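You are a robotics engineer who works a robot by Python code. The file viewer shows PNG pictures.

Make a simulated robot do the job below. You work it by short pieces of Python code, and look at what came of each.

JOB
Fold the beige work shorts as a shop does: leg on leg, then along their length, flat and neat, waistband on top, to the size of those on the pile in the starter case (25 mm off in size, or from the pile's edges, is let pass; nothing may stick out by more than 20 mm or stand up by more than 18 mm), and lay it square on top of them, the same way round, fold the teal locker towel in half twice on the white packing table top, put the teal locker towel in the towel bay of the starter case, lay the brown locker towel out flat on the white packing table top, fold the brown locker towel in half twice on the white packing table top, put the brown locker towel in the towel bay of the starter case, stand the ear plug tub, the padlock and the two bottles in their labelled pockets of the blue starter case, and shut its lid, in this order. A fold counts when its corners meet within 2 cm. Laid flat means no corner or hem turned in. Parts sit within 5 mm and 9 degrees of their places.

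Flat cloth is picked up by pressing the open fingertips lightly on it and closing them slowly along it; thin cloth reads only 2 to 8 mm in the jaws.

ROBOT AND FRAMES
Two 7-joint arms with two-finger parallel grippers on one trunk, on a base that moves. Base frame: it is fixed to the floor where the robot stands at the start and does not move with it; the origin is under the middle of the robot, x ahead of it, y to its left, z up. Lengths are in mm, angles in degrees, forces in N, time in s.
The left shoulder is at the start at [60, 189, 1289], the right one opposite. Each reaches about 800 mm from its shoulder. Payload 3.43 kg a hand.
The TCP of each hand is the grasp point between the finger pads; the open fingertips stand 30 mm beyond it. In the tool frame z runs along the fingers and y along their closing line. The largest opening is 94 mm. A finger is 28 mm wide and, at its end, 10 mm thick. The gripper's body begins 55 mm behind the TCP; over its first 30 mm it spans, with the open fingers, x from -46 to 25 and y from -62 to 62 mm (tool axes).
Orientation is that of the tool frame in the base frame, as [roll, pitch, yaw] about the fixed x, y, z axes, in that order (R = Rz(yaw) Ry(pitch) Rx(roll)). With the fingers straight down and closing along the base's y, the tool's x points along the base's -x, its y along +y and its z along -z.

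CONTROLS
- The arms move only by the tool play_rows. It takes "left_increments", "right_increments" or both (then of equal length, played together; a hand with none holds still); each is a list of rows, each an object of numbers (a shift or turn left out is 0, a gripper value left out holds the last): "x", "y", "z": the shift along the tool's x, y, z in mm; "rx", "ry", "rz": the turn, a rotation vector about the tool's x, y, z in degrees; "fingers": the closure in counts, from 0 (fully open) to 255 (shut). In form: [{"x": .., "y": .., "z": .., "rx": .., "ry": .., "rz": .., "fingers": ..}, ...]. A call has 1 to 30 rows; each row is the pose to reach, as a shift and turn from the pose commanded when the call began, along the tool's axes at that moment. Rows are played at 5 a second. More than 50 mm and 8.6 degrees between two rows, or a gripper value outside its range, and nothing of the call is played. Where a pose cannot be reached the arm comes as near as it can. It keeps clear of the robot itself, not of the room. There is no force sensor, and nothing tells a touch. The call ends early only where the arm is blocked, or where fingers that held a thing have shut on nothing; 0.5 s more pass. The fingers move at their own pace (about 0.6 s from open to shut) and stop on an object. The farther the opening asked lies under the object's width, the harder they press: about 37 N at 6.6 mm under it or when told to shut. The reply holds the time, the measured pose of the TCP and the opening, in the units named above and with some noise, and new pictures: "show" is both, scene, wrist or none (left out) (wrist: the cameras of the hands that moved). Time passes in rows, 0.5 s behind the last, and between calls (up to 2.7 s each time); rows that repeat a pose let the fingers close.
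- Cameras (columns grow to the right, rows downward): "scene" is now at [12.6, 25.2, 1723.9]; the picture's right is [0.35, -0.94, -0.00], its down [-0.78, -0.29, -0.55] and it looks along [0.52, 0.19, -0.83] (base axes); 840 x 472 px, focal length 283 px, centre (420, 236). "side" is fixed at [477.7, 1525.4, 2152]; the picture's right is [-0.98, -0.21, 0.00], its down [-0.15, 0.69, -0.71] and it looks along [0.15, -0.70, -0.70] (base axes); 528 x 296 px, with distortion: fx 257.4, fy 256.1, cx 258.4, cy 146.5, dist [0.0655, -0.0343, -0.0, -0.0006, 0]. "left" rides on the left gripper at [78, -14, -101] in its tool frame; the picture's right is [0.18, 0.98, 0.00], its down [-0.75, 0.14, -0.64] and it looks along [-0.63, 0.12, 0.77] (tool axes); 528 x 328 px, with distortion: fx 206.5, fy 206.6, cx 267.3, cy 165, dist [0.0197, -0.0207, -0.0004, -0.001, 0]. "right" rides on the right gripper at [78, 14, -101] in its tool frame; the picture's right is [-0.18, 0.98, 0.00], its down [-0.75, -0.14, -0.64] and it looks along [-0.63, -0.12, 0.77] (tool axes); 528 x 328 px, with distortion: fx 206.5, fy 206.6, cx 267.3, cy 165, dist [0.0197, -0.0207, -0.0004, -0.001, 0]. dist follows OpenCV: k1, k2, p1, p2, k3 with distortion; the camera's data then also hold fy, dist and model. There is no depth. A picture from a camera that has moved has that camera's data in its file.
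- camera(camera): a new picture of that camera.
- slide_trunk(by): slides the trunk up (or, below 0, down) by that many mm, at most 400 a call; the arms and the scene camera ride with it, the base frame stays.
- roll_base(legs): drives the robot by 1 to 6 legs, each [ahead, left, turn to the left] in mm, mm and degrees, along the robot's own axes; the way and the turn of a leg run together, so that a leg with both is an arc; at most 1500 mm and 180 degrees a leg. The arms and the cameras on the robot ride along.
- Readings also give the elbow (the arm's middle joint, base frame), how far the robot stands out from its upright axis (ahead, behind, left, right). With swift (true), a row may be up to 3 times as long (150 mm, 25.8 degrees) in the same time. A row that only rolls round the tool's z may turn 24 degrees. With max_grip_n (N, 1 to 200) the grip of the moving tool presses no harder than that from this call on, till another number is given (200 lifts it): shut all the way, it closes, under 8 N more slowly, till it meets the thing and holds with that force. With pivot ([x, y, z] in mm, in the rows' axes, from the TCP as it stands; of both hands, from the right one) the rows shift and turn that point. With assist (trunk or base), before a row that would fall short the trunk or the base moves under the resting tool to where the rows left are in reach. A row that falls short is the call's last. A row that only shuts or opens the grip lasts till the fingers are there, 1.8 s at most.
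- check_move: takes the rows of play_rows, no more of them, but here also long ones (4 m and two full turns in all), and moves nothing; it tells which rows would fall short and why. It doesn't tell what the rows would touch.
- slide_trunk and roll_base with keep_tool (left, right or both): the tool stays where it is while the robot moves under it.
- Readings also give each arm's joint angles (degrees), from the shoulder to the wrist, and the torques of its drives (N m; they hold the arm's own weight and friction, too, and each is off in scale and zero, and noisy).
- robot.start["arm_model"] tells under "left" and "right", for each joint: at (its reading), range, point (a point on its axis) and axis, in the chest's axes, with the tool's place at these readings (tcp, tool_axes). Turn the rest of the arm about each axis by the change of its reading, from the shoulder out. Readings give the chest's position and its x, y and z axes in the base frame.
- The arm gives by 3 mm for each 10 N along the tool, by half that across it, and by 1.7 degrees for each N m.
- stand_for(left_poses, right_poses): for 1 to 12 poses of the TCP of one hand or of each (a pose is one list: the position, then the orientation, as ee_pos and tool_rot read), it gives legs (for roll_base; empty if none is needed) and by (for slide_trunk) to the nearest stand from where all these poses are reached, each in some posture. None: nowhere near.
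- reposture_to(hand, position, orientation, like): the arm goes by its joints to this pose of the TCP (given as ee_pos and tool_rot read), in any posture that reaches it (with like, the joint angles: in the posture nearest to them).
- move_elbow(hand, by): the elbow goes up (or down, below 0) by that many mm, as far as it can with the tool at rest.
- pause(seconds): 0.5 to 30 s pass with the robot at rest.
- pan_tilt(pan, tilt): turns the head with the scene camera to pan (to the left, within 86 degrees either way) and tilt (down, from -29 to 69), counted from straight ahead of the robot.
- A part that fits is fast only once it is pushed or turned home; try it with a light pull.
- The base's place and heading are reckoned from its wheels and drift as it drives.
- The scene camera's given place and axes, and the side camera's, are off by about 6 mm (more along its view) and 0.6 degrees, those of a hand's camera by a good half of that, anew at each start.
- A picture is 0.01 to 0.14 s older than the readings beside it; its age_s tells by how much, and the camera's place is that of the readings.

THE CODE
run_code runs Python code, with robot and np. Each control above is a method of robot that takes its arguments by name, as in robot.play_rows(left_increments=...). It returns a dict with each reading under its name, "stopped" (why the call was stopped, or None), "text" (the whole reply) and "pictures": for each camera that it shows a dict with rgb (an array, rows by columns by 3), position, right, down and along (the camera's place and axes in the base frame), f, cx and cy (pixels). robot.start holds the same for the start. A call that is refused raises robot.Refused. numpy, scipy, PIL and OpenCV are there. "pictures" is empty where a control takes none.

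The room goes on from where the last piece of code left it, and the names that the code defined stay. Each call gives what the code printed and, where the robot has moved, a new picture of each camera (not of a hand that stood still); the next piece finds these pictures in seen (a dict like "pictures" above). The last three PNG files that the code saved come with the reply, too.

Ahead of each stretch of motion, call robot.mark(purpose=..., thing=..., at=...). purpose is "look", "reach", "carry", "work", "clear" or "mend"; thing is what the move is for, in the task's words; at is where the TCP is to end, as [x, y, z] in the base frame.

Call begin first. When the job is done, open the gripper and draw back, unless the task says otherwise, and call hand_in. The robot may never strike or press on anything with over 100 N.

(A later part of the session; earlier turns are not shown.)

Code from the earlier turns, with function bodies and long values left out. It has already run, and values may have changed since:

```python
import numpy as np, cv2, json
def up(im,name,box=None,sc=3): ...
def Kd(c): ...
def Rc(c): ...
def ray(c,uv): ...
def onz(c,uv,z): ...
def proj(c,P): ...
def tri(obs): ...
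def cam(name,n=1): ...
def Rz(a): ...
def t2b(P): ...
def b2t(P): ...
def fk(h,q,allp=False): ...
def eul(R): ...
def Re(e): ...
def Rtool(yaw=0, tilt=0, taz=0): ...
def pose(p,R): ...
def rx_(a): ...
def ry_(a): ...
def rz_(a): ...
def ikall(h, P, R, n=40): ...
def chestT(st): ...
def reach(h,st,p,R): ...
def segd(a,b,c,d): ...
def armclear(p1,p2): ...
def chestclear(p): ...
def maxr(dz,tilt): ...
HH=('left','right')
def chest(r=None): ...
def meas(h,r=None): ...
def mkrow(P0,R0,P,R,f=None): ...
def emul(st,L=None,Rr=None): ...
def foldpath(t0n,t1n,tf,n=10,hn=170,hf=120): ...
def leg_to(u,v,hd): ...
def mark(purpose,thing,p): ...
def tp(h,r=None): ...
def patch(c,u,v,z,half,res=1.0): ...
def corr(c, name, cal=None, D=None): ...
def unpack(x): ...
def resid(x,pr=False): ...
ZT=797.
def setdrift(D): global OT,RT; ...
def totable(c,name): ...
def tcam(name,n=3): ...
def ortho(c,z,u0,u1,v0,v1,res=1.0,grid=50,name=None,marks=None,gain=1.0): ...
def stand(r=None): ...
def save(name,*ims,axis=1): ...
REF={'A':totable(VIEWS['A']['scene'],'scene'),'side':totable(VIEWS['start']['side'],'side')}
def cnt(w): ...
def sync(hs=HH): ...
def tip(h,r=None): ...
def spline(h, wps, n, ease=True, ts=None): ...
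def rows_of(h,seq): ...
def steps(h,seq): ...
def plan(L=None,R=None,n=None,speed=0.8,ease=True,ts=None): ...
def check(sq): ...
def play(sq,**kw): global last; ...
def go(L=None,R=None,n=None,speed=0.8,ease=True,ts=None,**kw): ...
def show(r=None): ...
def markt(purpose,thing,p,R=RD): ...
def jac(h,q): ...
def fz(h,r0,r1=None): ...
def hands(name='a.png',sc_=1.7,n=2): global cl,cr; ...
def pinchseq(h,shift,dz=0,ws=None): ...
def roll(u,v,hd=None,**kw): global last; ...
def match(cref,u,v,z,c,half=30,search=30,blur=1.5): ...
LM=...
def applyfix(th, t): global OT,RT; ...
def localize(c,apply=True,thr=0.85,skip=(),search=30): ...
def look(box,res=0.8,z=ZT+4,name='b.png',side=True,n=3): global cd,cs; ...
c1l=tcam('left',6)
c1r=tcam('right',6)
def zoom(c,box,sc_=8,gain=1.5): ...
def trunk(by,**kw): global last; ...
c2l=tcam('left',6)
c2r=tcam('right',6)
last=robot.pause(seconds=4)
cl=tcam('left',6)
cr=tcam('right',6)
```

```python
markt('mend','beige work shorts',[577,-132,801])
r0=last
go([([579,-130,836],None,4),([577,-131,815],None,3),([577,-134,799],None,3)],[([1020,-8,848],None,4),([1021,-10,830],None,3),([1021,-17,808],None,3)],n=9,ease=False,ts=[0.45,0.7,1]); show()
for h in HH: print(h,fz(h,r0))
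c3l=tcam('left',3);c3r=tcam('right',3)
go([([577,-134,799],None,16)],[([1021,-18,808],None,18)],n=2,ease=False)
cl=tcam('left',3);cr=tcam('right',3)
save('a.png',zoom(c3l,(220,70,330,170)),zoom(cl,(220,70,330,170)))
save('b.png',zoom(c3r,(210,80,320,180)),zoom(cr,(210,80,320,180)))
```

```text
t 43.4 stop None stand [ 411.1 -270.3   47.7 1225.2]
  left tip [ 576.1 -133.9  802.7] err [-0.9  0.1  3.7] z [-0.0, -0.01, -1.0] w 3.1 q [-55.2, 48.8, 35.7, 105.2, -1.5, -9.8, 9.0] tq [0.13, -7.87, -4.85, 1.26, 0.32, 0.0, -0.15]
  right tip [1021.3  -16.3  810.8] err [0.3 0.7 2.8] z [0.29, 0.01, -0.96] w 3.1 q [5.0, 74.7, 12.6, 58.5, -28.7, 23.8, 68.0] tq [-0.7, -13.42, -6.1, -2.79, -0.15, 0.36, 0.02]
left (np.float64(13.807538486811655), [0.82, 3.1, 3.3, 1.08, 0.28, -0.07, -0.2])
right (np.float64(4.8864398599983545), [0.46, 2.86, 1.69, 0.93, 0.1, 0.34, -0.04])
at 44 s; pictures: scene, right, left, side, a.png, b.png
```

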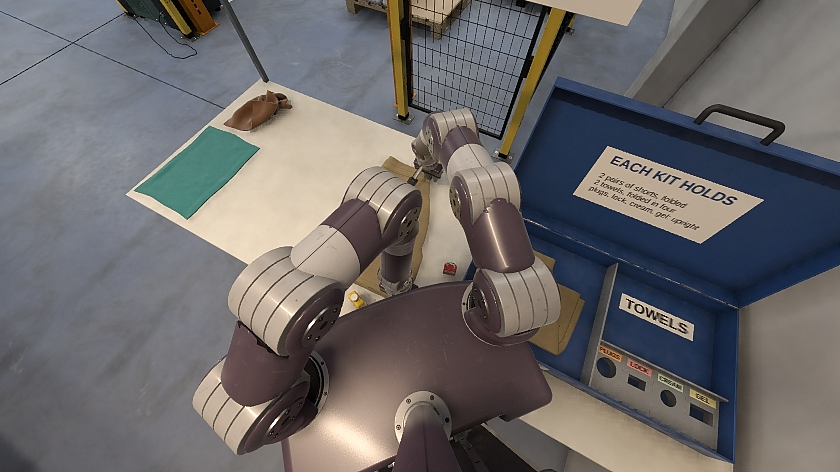

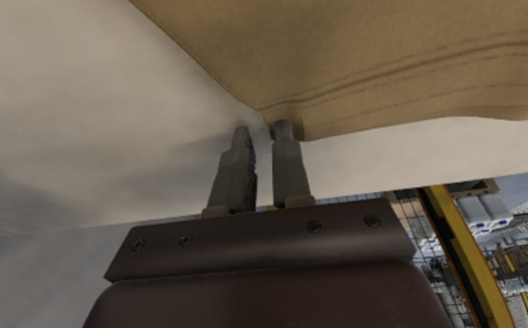

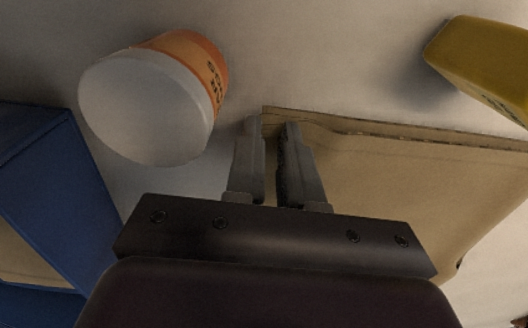

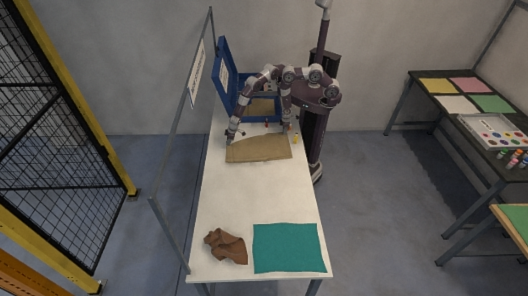

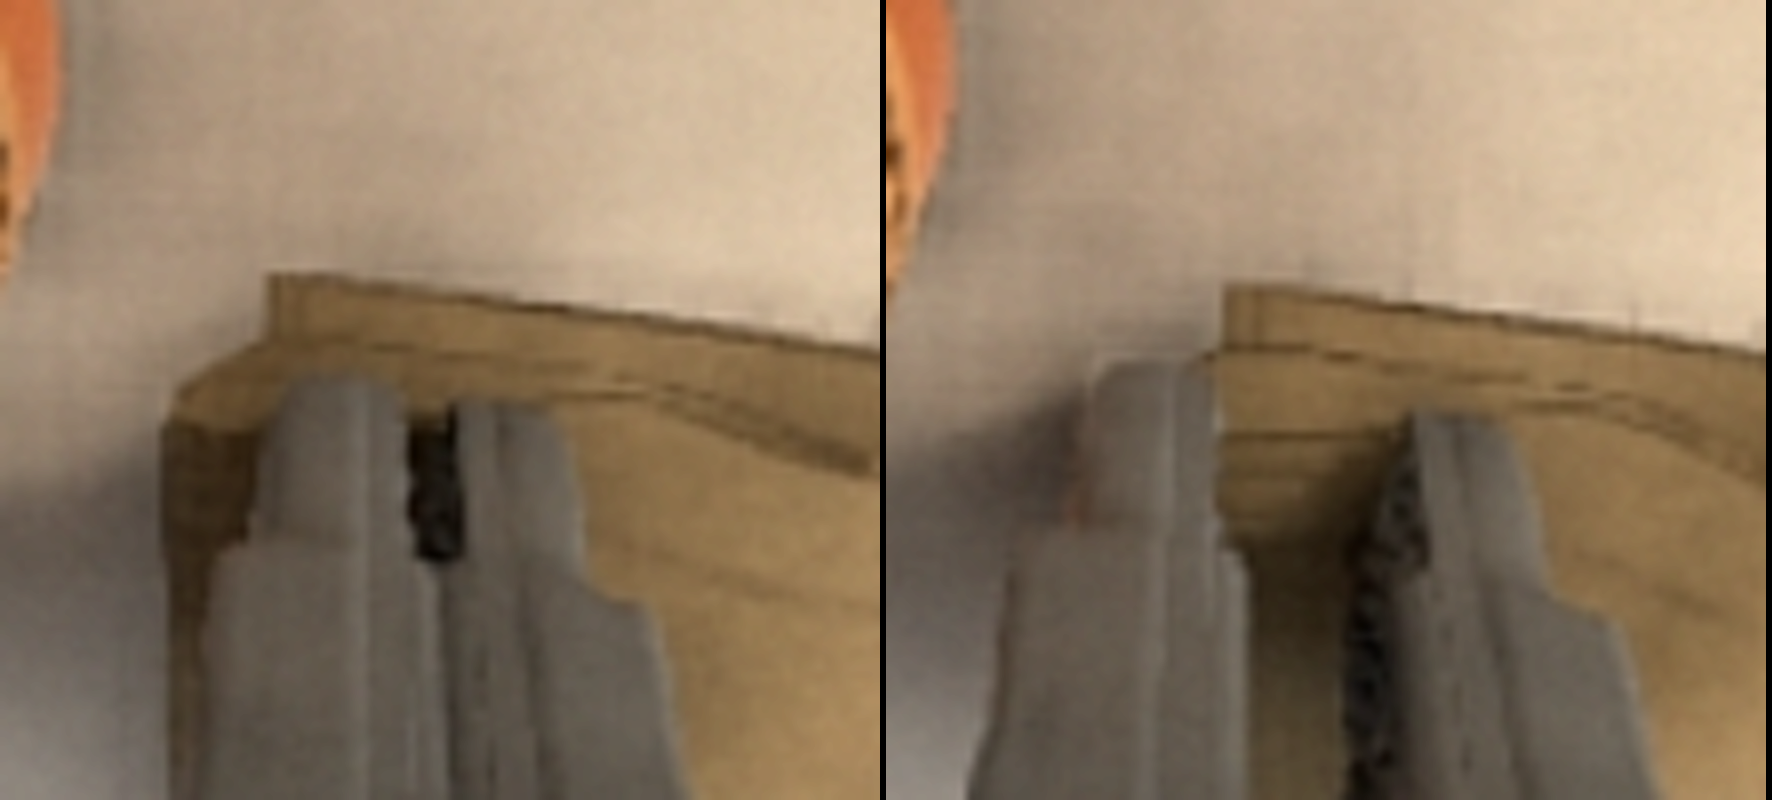

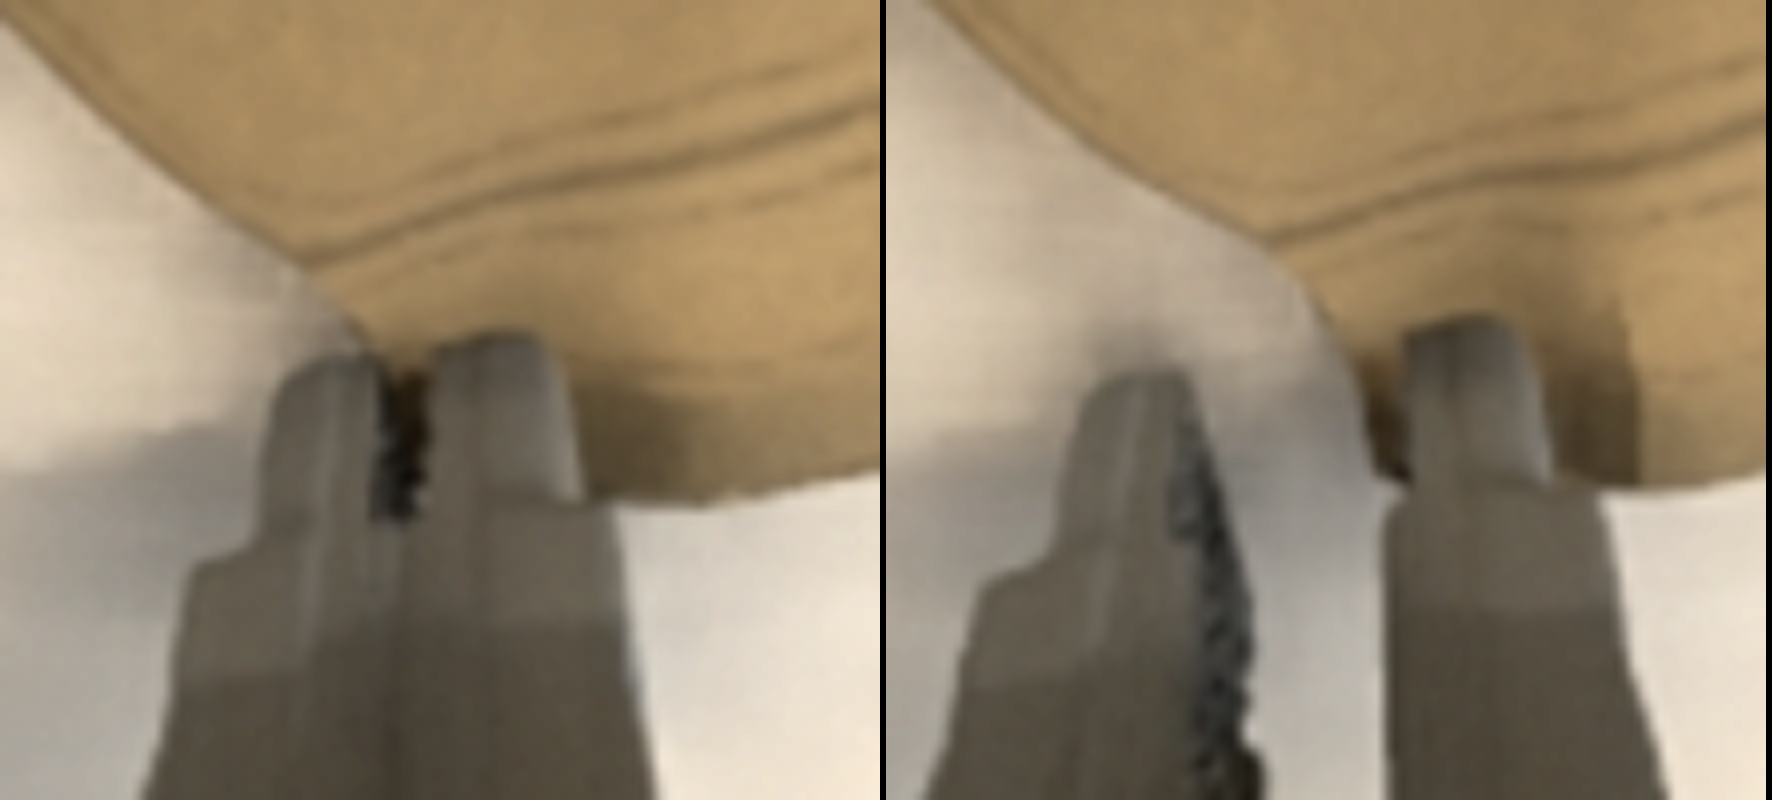

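```python
markt('clear','beige work shorts',[590,-110,845])
go([([578,-133,815],),([590,-112,842],)],[([1021,-17,825],),([1010,-10,858],)],n=4); show()
cl=tcam('left',4);cr=tcam('right',4)
save('a.png',zoom(cl,(190,40,300,140)),zoom(cr,(200,50,310,150)))
save('b.png',ortho(cl,803,530,760,-200,200,0.4,20,gain=1.4),ortho(cr,813,920,1080,-80,200,0.4,20,gain=1.3))
```

```text
t 45.5 stop None stand [ 411.  -270.2   47.7 1225. ]
  left tip [ 588.8 -111.1  843. ] err [-1.2  0.9  1. ] z [-0.0, -0.01, -1.0] w 16.0 q [-50.4, 41.6, 33.5, 109.6, -3.3, -4.7, 6.1] tq [-0.84, -11.38, -7.87, 0.01, 0.0, 0.08, 0.05]
  right tip [1009.4  -10.3  858.6] err [-0.6 -0.3  0.6] z [0.3, 0.0, -0.96] w 18.0 q [3.4, 64.9, 14.6, 65.8, -29.2, 24.7, 69.9] tq [-1.03, -16.46, -8.4, -4.9, -0.15, -0.03, -0.06]
at 45 s; pictures: scene, right, left, side, a.png, b.png
```

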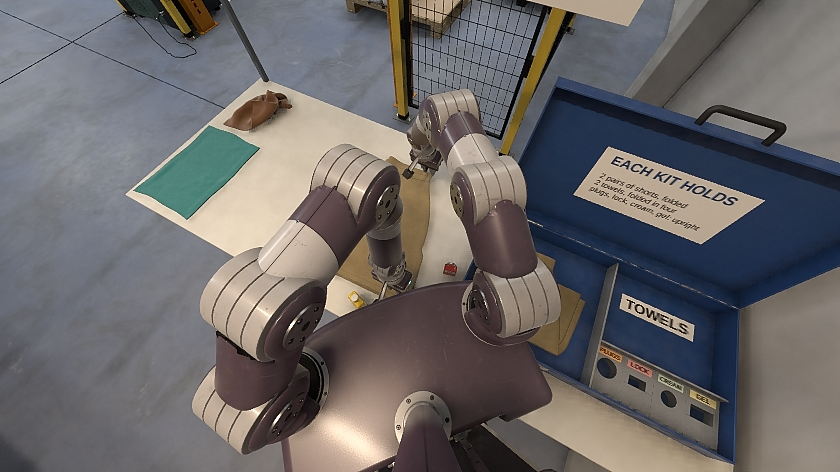

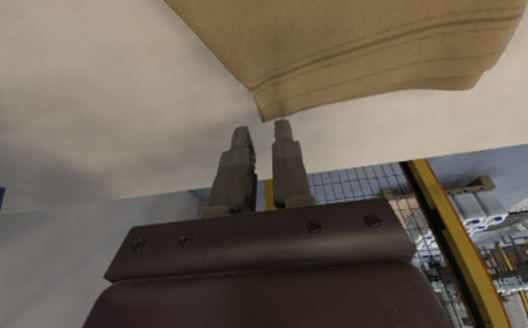

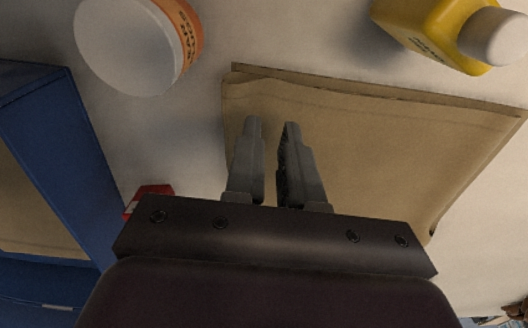

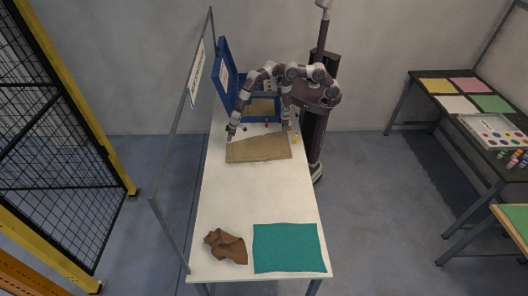

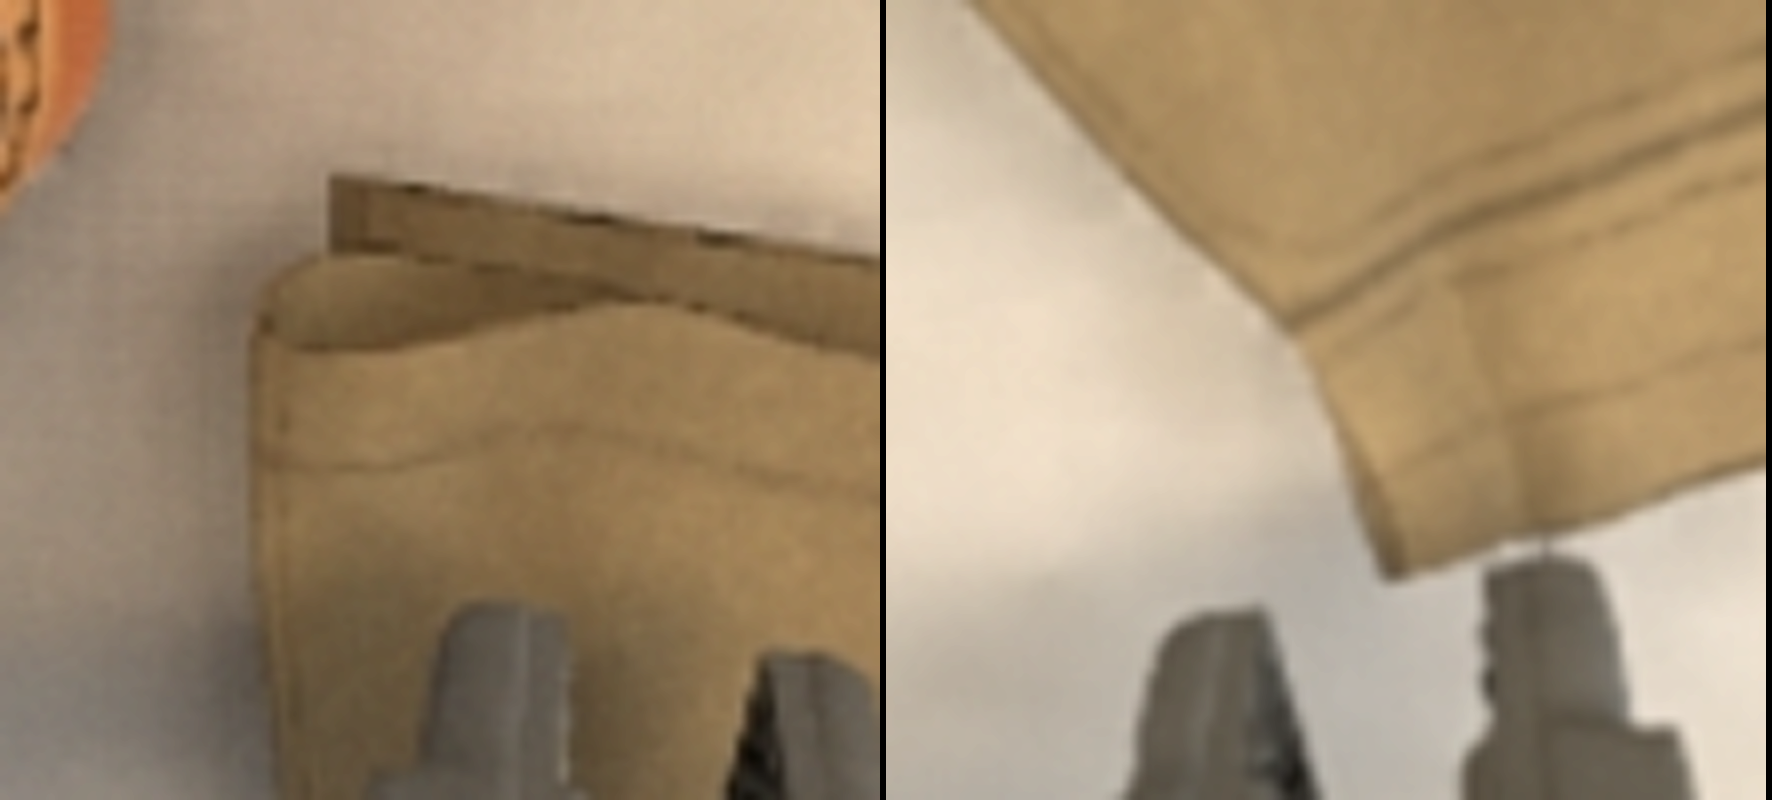

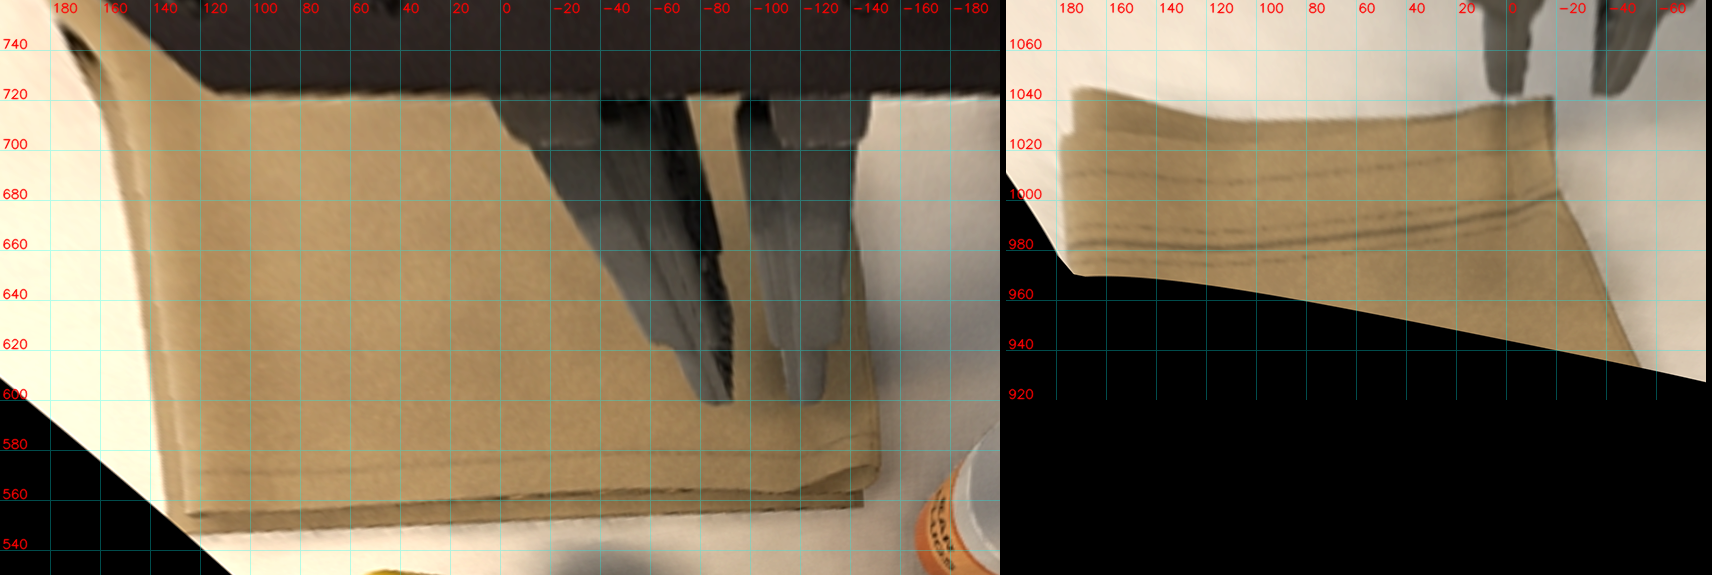

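```python
def cpt(x,y,z,st=None):
    st=stand() if st is None else st
    return Rz(st[2])@np.array([x,y,0.])+[st[0],st[1],z]
hd=stand()[2]
markt('reach','beige work shorts',[751,138,ZT])
ok=go([([597,-40,880],Rtool(-12),30),(cpt(380,150,930),Rtool(hd-85),56)],[([900,-30,905],Rtool(45,8,0),30),(cpt(400,-150,930),Rtool(hd+45),56)],speed=0.9)
show()
if ok:
    roll(350,30,0); show()
    last=robot.pan_tilt(pan=0,tilt=62)
    cs=localize(tcam('scene',4)); show()
    look((480,1080,-300,250),0.7)
```

```text
t 49.1 stop None stand [ 411.  -270.2   47.7 1228.5]
  left tip [554.3 112.6 931.3] err [-1.8  0.9  1.3] z [-0.0, 0.0, -1.0] w 54.7 q [-7.3, 29.9, 26.7, 111.5, -1.1, 11.7, -76.5] tq [-1.01, -10.89, -9.13, -0.92, 0.18, -0.12, -0.06]
  right tip [790.8 -75.  930.3] err [-0.5  0.7  0.3] z [0.01, 0.0, -1.0] w 56.1 q [-6.3, 35.1, 20.3, 110.5, -0.9, 13.8, -37.9] tq [-1.56, -12.28, -6.27, -2.87, -0.13, 0.15, 0.08]
t 52.0 stop None stand [ 342.4   38.6    1.7 1228.4]
  left tip [720.8 196.1 930.9] err [0. 0. 0.] z [0.0, 0.01, -1.0] w 54.7 q [-7.4, 29.9, 26.7, 111.5, -1.6, 11.7, -76.0] tq [-0.78, -10.5, -9.3, -1.3, 0.12, -0.09, -0.02]
  right tip [ 749.6 -104.   930.4] err [0. 0. 0.] z [0.0, -0.0, -1.0] w 56.1 q [-6.4, 35.1, 20.3, 110.4, -0.8, 13.9, -37.8] tq [-0.63, -11.85, -6.08, -2.69, -0.23, 0.05, 0.13]
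fix deg -0.66 [ 0.5 -6.9] [('towR 0.99', [0.7, 0.6]), ('tabBL 0.97', [1.7, -0.2]), ('tabFL 0.97', [-0.5, 0.8]), ('caseFL 0.88', [1.1, 2.8]), ('tabFR 0.91', [-22.1, -9.1]), ('tealFL 0.98', [-0.8, 0.3]), ('tealNR 0.99', [-0.7, -0.6]), ('pileFL 0.97', [0.8, -0.8])]
t 53.2 stop None stand [ 342.9   31.6    1.  1228.5]
  left tip [722.5 184.1 931.2] err [-0.6 -0.7  0.3] z [0.0, 0.01, -1.0] w 54.7 q [-7.4, 29.9, 26.7, 111.5, -1.6, 11.7, -76.0] tq [-0.59, -10.96, -9.15, -1.29, 0.0, 0.01, 0.04]
  right tip [ 748.3 -116.1  930.6] err [-0.2 -0.5  0.2] z [0.0, -0.0, -1.0] w 56.1 q [-6.4, 35.1, 20.3, 110.5, -0.8, 13.9, -37.8] tq [-0.55, -12.15, -6.25, -2.35, -0.08, 0.06, 0.04]
at 53 s; pictures: scene, right, left, side, b.png
```

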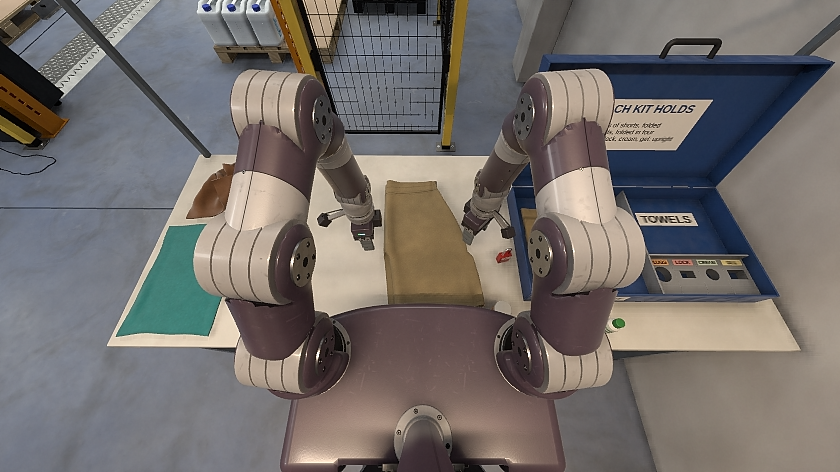

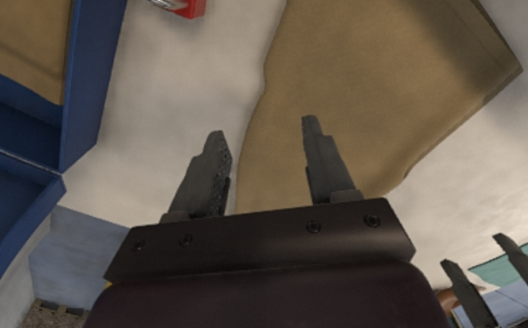

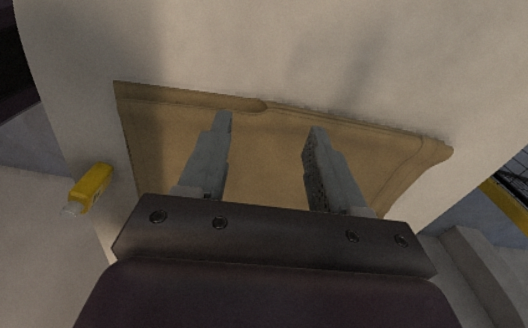

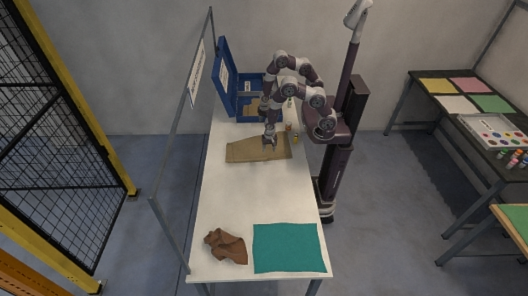

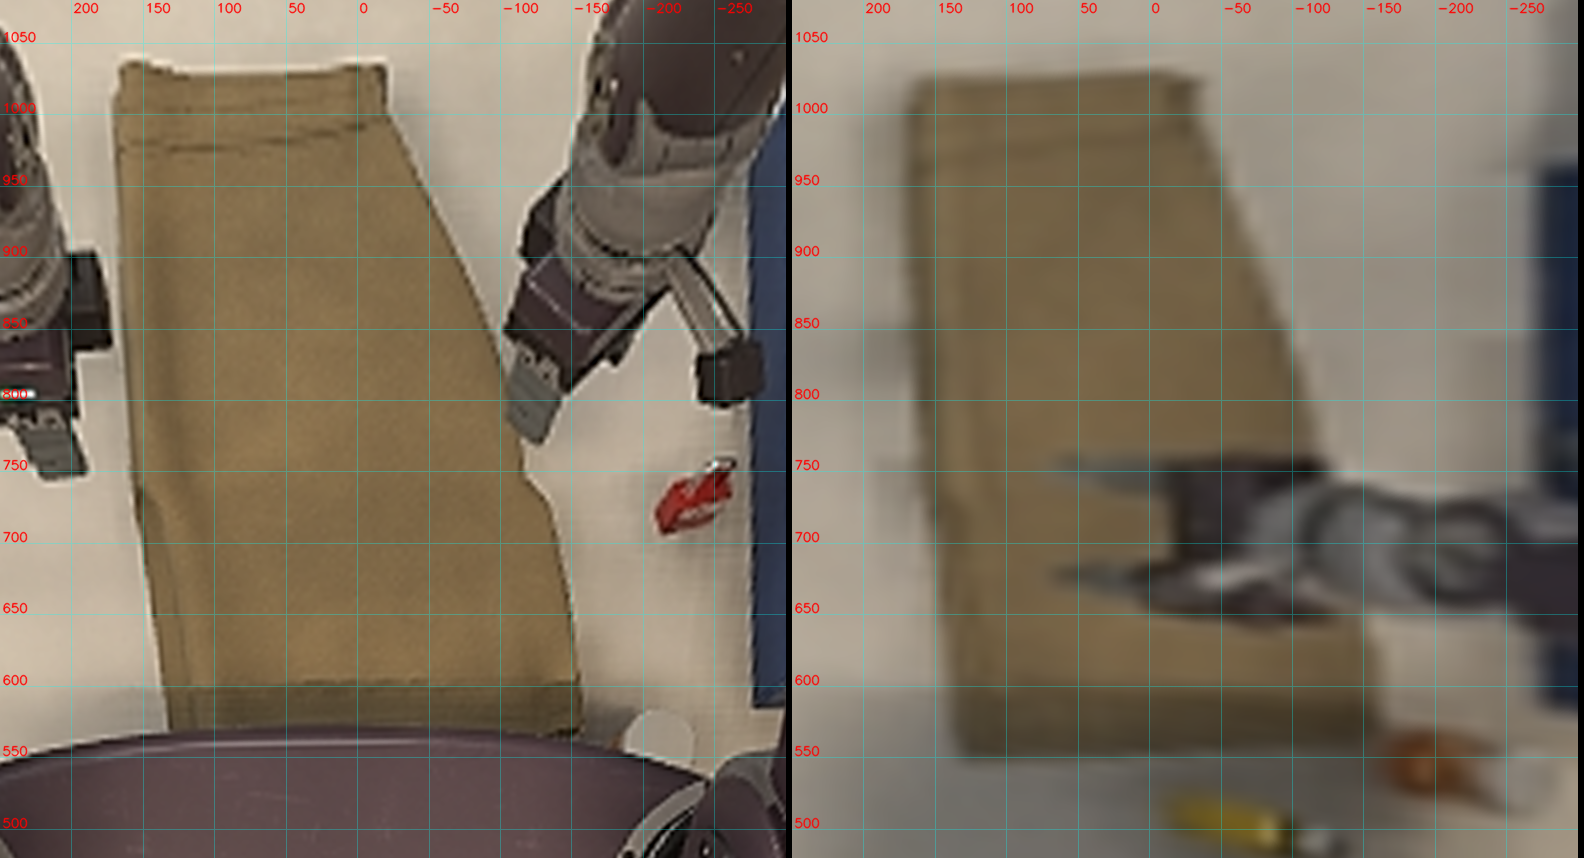

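```python
del LM['tabFR']; REF['C']=cs
cl=tcam('left',6);cr=tcam('right',6)
save('a.png',zoom(cl,(100,60,480,230),4.6,1.7))
save('b.png',ortho(cl,800,520,1080,0,260,0.6,20,gain=1.6),ortho(cs,800,520,1080,-200,260,0.6,20),ortho(cr,800,520,1080,-200,60,0.6,20,gain=1.4))
```

```text
at 53 s; pictures: a.png, b.png
```

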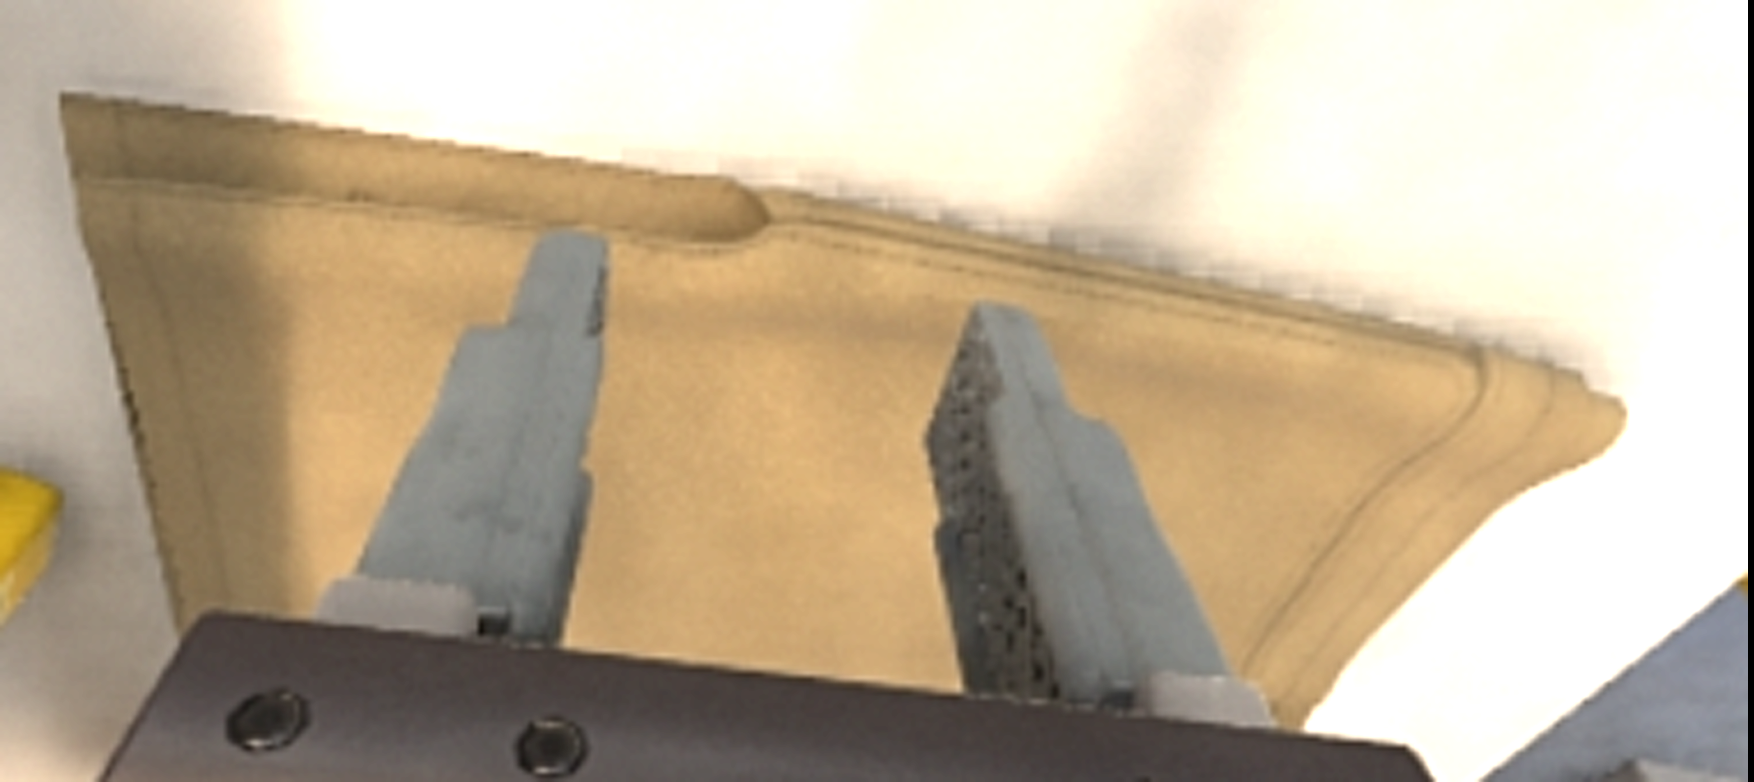

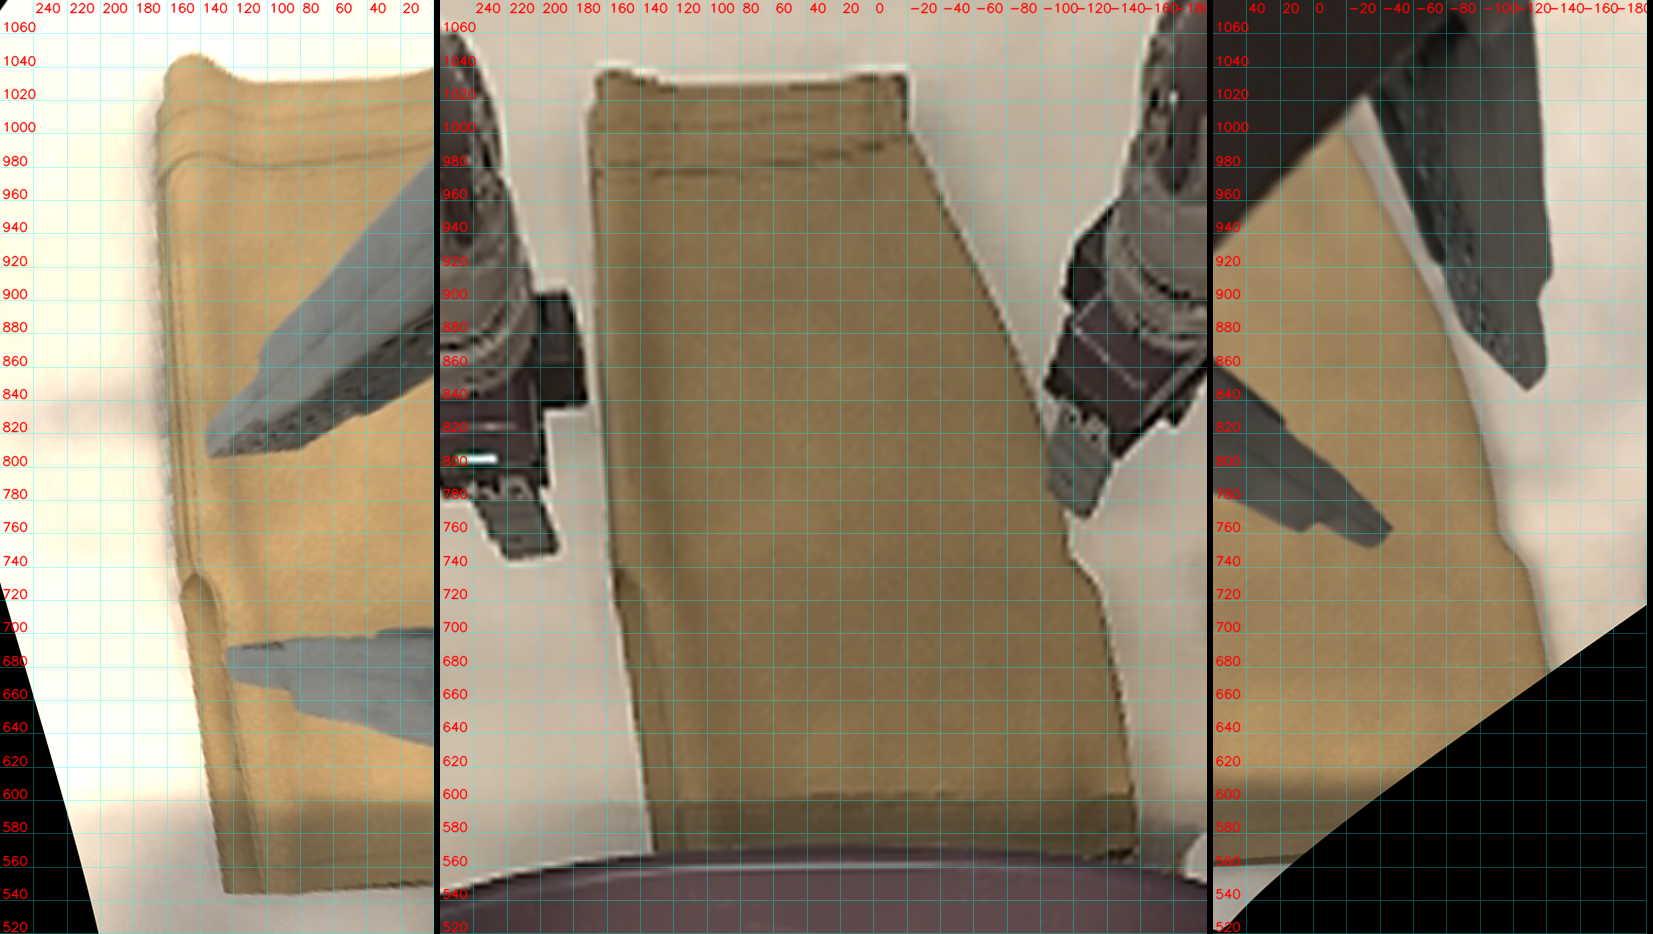

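```python
markt('reach','beige work shorts',[747,128,800])
r0=last
RL=Rtool(-87.5);RR=Rtool(92.5)
go([([745,131,850],RL,56),([747,128,815],),([747,128,798],)],[([755,-87,850],RR,56),([756,-85,815],),([756,-85,800],)],n=11,ts=[0.62,0.85,1],ease=False); show()
for h in HH: print(h,fz(h,r0))
hands()
```

```text
t 55.8 stop None stand [ 342.9   31.6    1.  1228.9]
  left tip [746.9 127.2 801.9] err [-0.1 -0.8  3.9] z [0.01, -0.0, -1.0] w 54.7 q [-15.8, 55.4, 28.3, 90.1, -0.2, 5.9, -72.3] tq [-0.56, -9.47, -5.77, 0.33, 0.17, 0.32, -0.03]
  right tip [755.8 -85.5 804.8] err [-0.2 -0.5  4.8] z [0.01, 0.0, -1.0] w 56.1 q [-11.0, 57.3, 23.6, 93.8, -0.6, 5.1, -80.1] tq [-0.5, -8.91, -3.65, -1.77, -0.09, -0.14, -0.01]
left (np.float64(7.651804174320196), [0.03, 1.49, 3.38, 1.62, 0.17, 0.31, -0.07])
right (np.float64(9.79559911855441), [0.05, 3.24, 2.6, 0.58, -0.01, -0.2, -0.05])
at 56 s; pictures: scene, right, left, side, a.png
```

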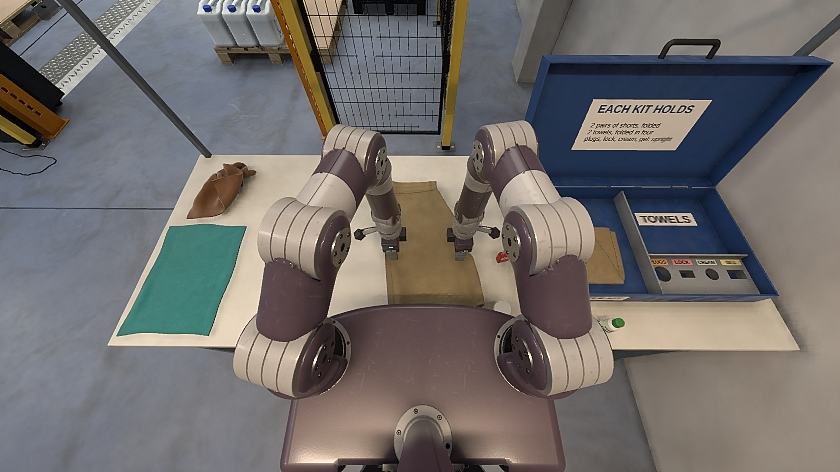

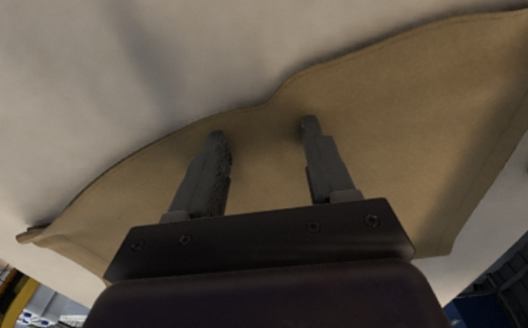

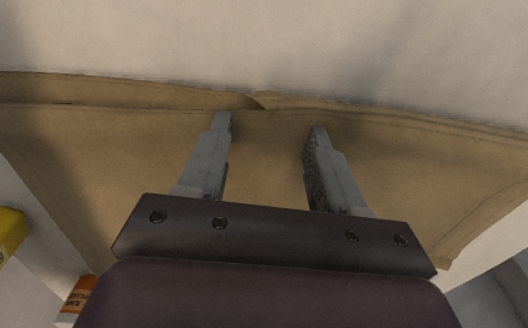

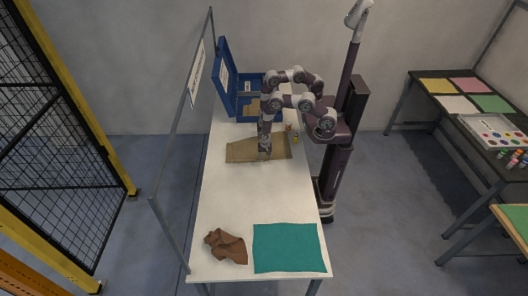

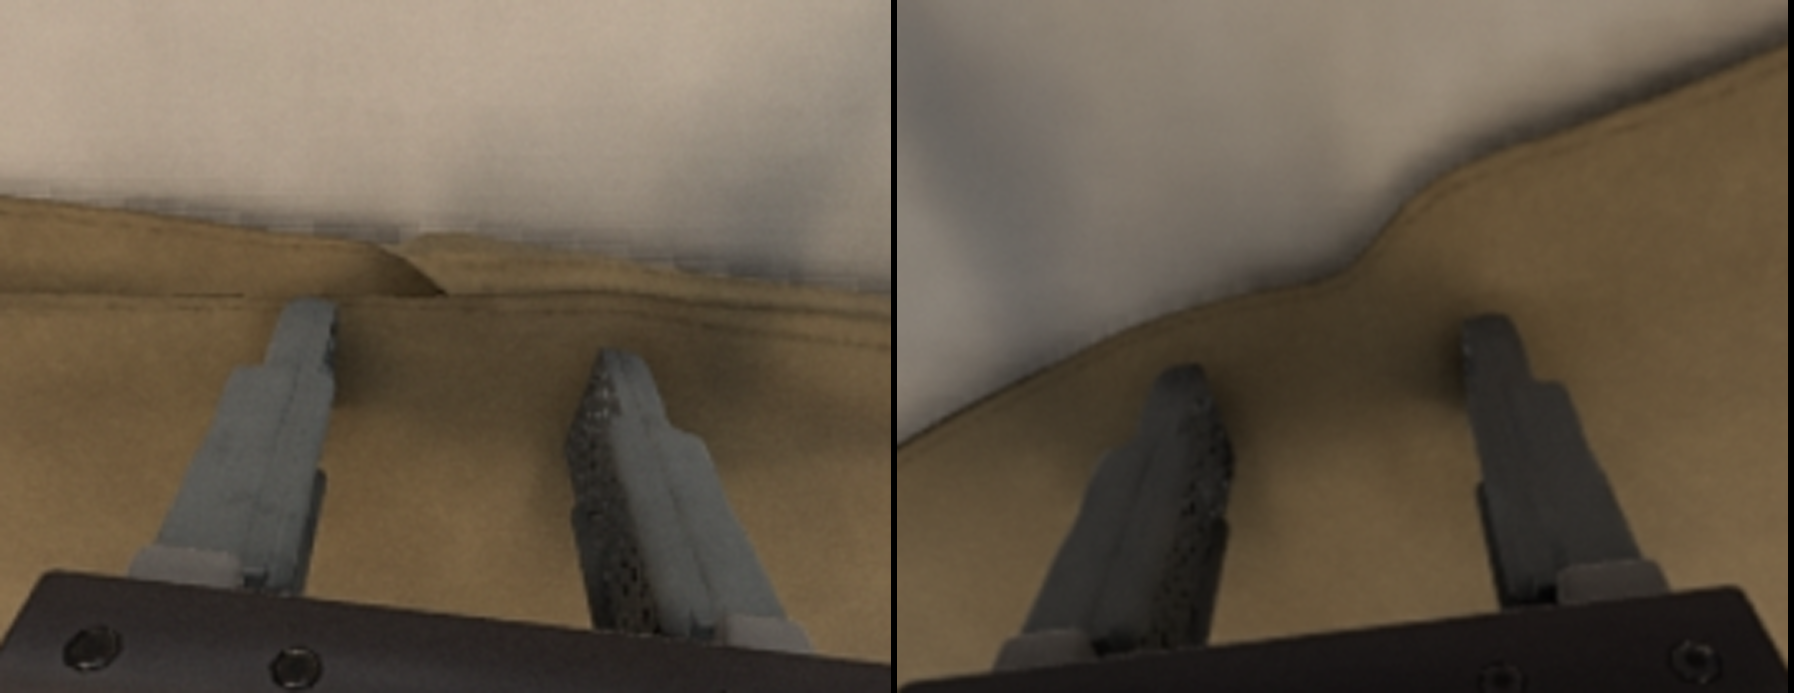

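```python
markt('work','beige work shorts',[747,128,800])
ws=[50,44,38,32,26,20,14,0]
play({'left':pinchseq('left',[0,0,0],0,ws),'right':pinchseq('right',[0,0,0],0.5,ws)}); show()
for h in HH: print(h,fz(h,r0))
cl=tcam('left',3);cr=tcam('right',3)
save('a.png',zoom(cl,(190,50,350,190),5.5),zoom(cr,(180,50,340,190),5.5))
```

```text
t 59.7 stop None stand [ 342.9   31.6    1.  1228.4]
  left tip [748.6 126.2 802.9] err [ 1.6 -1.8  4.9] z [0.01, -0.0, -1.0] w 10.9 q [-16.0, 55.3, 28.0, 90.5, -1.4, 5.6, -70.9] tq [0.49, -8.58, -5.38, 0.54, 0.06, 0.28, -0.02]
  right tip [757.5 -85.  806.8] err [1.5 0.  6.3] z [0.0, 0.0, -1.0] w 12.2 q [-10.9, 57.1, 23.1, 94.0, 1.4, 5.5, -82.4] tq [-0.1, -7.55, -2.34, -0.88, -0.16, 0.13, 0.04]
left (np.float64(9.911193923956082), [1.08, 2.38, 3.77, 1.83, 0.06, 0.27, -0.06])
right (np.float64(14.275529172441972), [0.45, 4.6, 3.91, 1.47, -0.08, 0.07, 0.0])
at 60 s; pictures: scene, right, left, side, a.png
```

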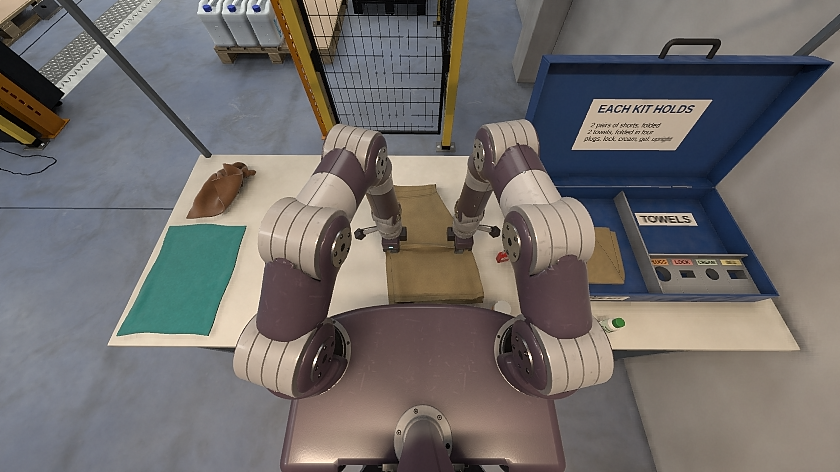

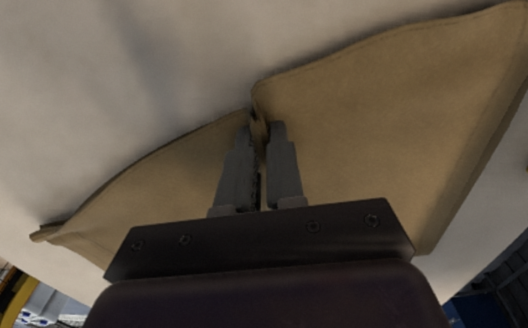

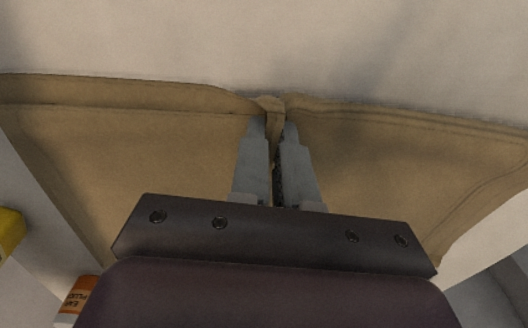

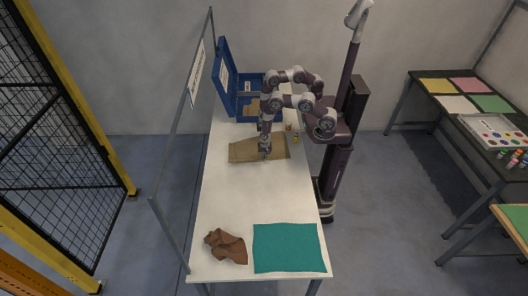

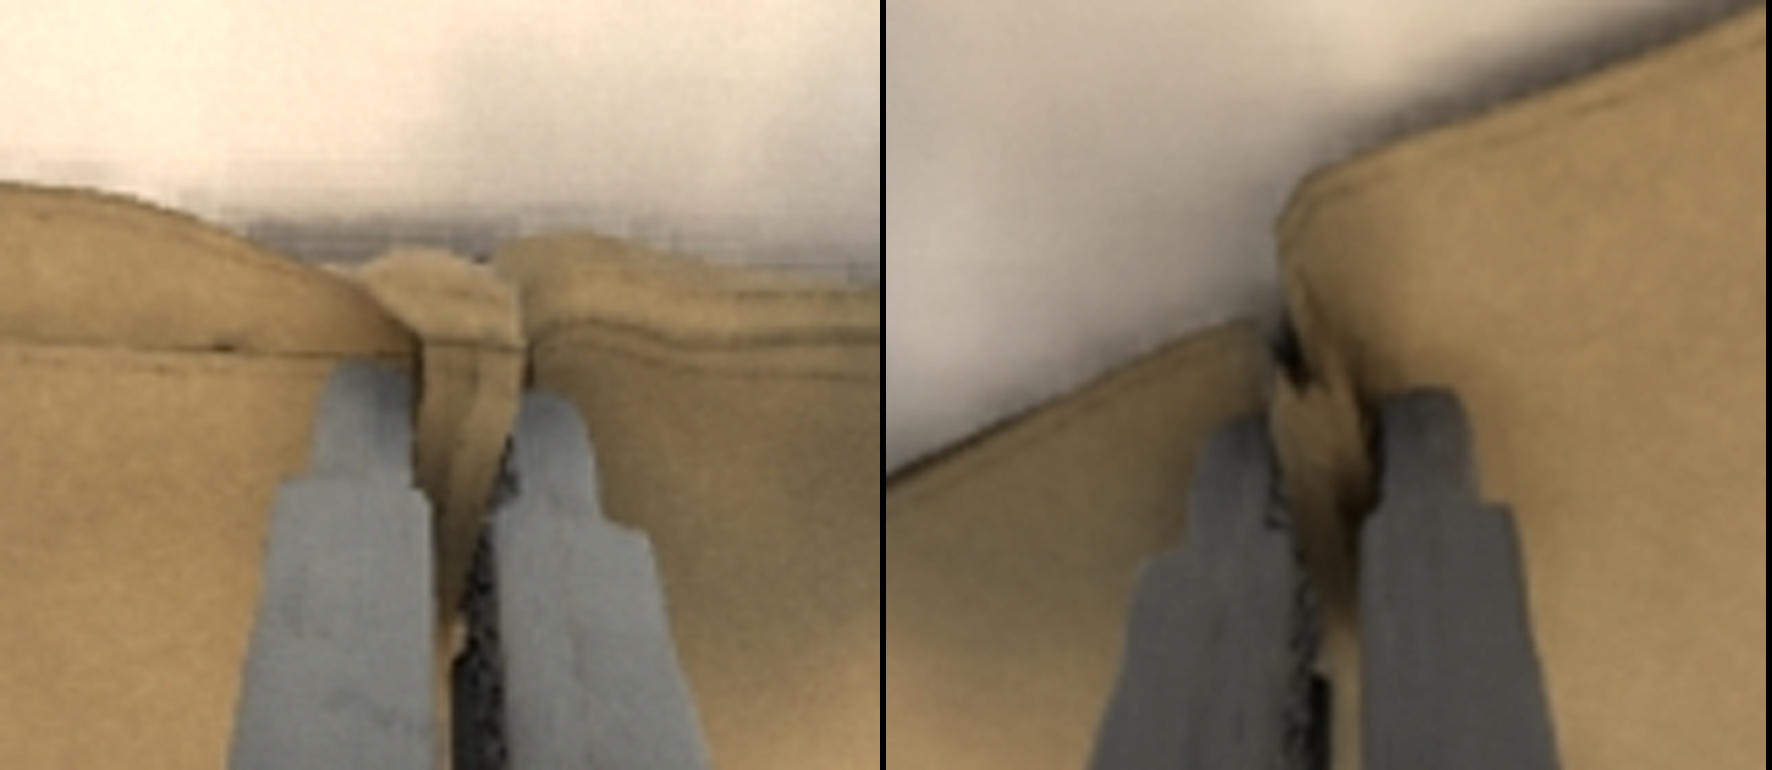

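```python
def pairw(u,z,vc,tilt,ang=-1.0,half=106.5,dzr=3):
    d=Rz(ang)@np.array([0,half,0.])
    return ((np.array([u,vc,z])+d,Rtool(-90+ang,tilt,ang)),(np.array([u,vc,z+dzr])-d,Rtool(90+ang,tilt,ang)))
def pairs(lst,vc,**kw):
    w=[pairw(u,z,vc,t,**kw) for u,z,t in lst]; return [x[0] for x in w],[x[1] for x in w]
lift=[(752,900,0),(756,1040,8),(800,1145,22)]
lay=[(915,1110,25),(915,1063,25),(870,1028,25),(822,984,25),(775,933,27),(728,883,30),(695,848,30),(664,832,30)]
for dz in (0,40,80):
    L,Rr=pairs([(u,z-dz,t) for u,z,t in lift+lay],25)
    print(dz,check(plan(L,Rr)))
```

```text
0 every row is in reach
40 every row is in reach
80 every row is in reach
at 60 s; pictures: scene, side
```

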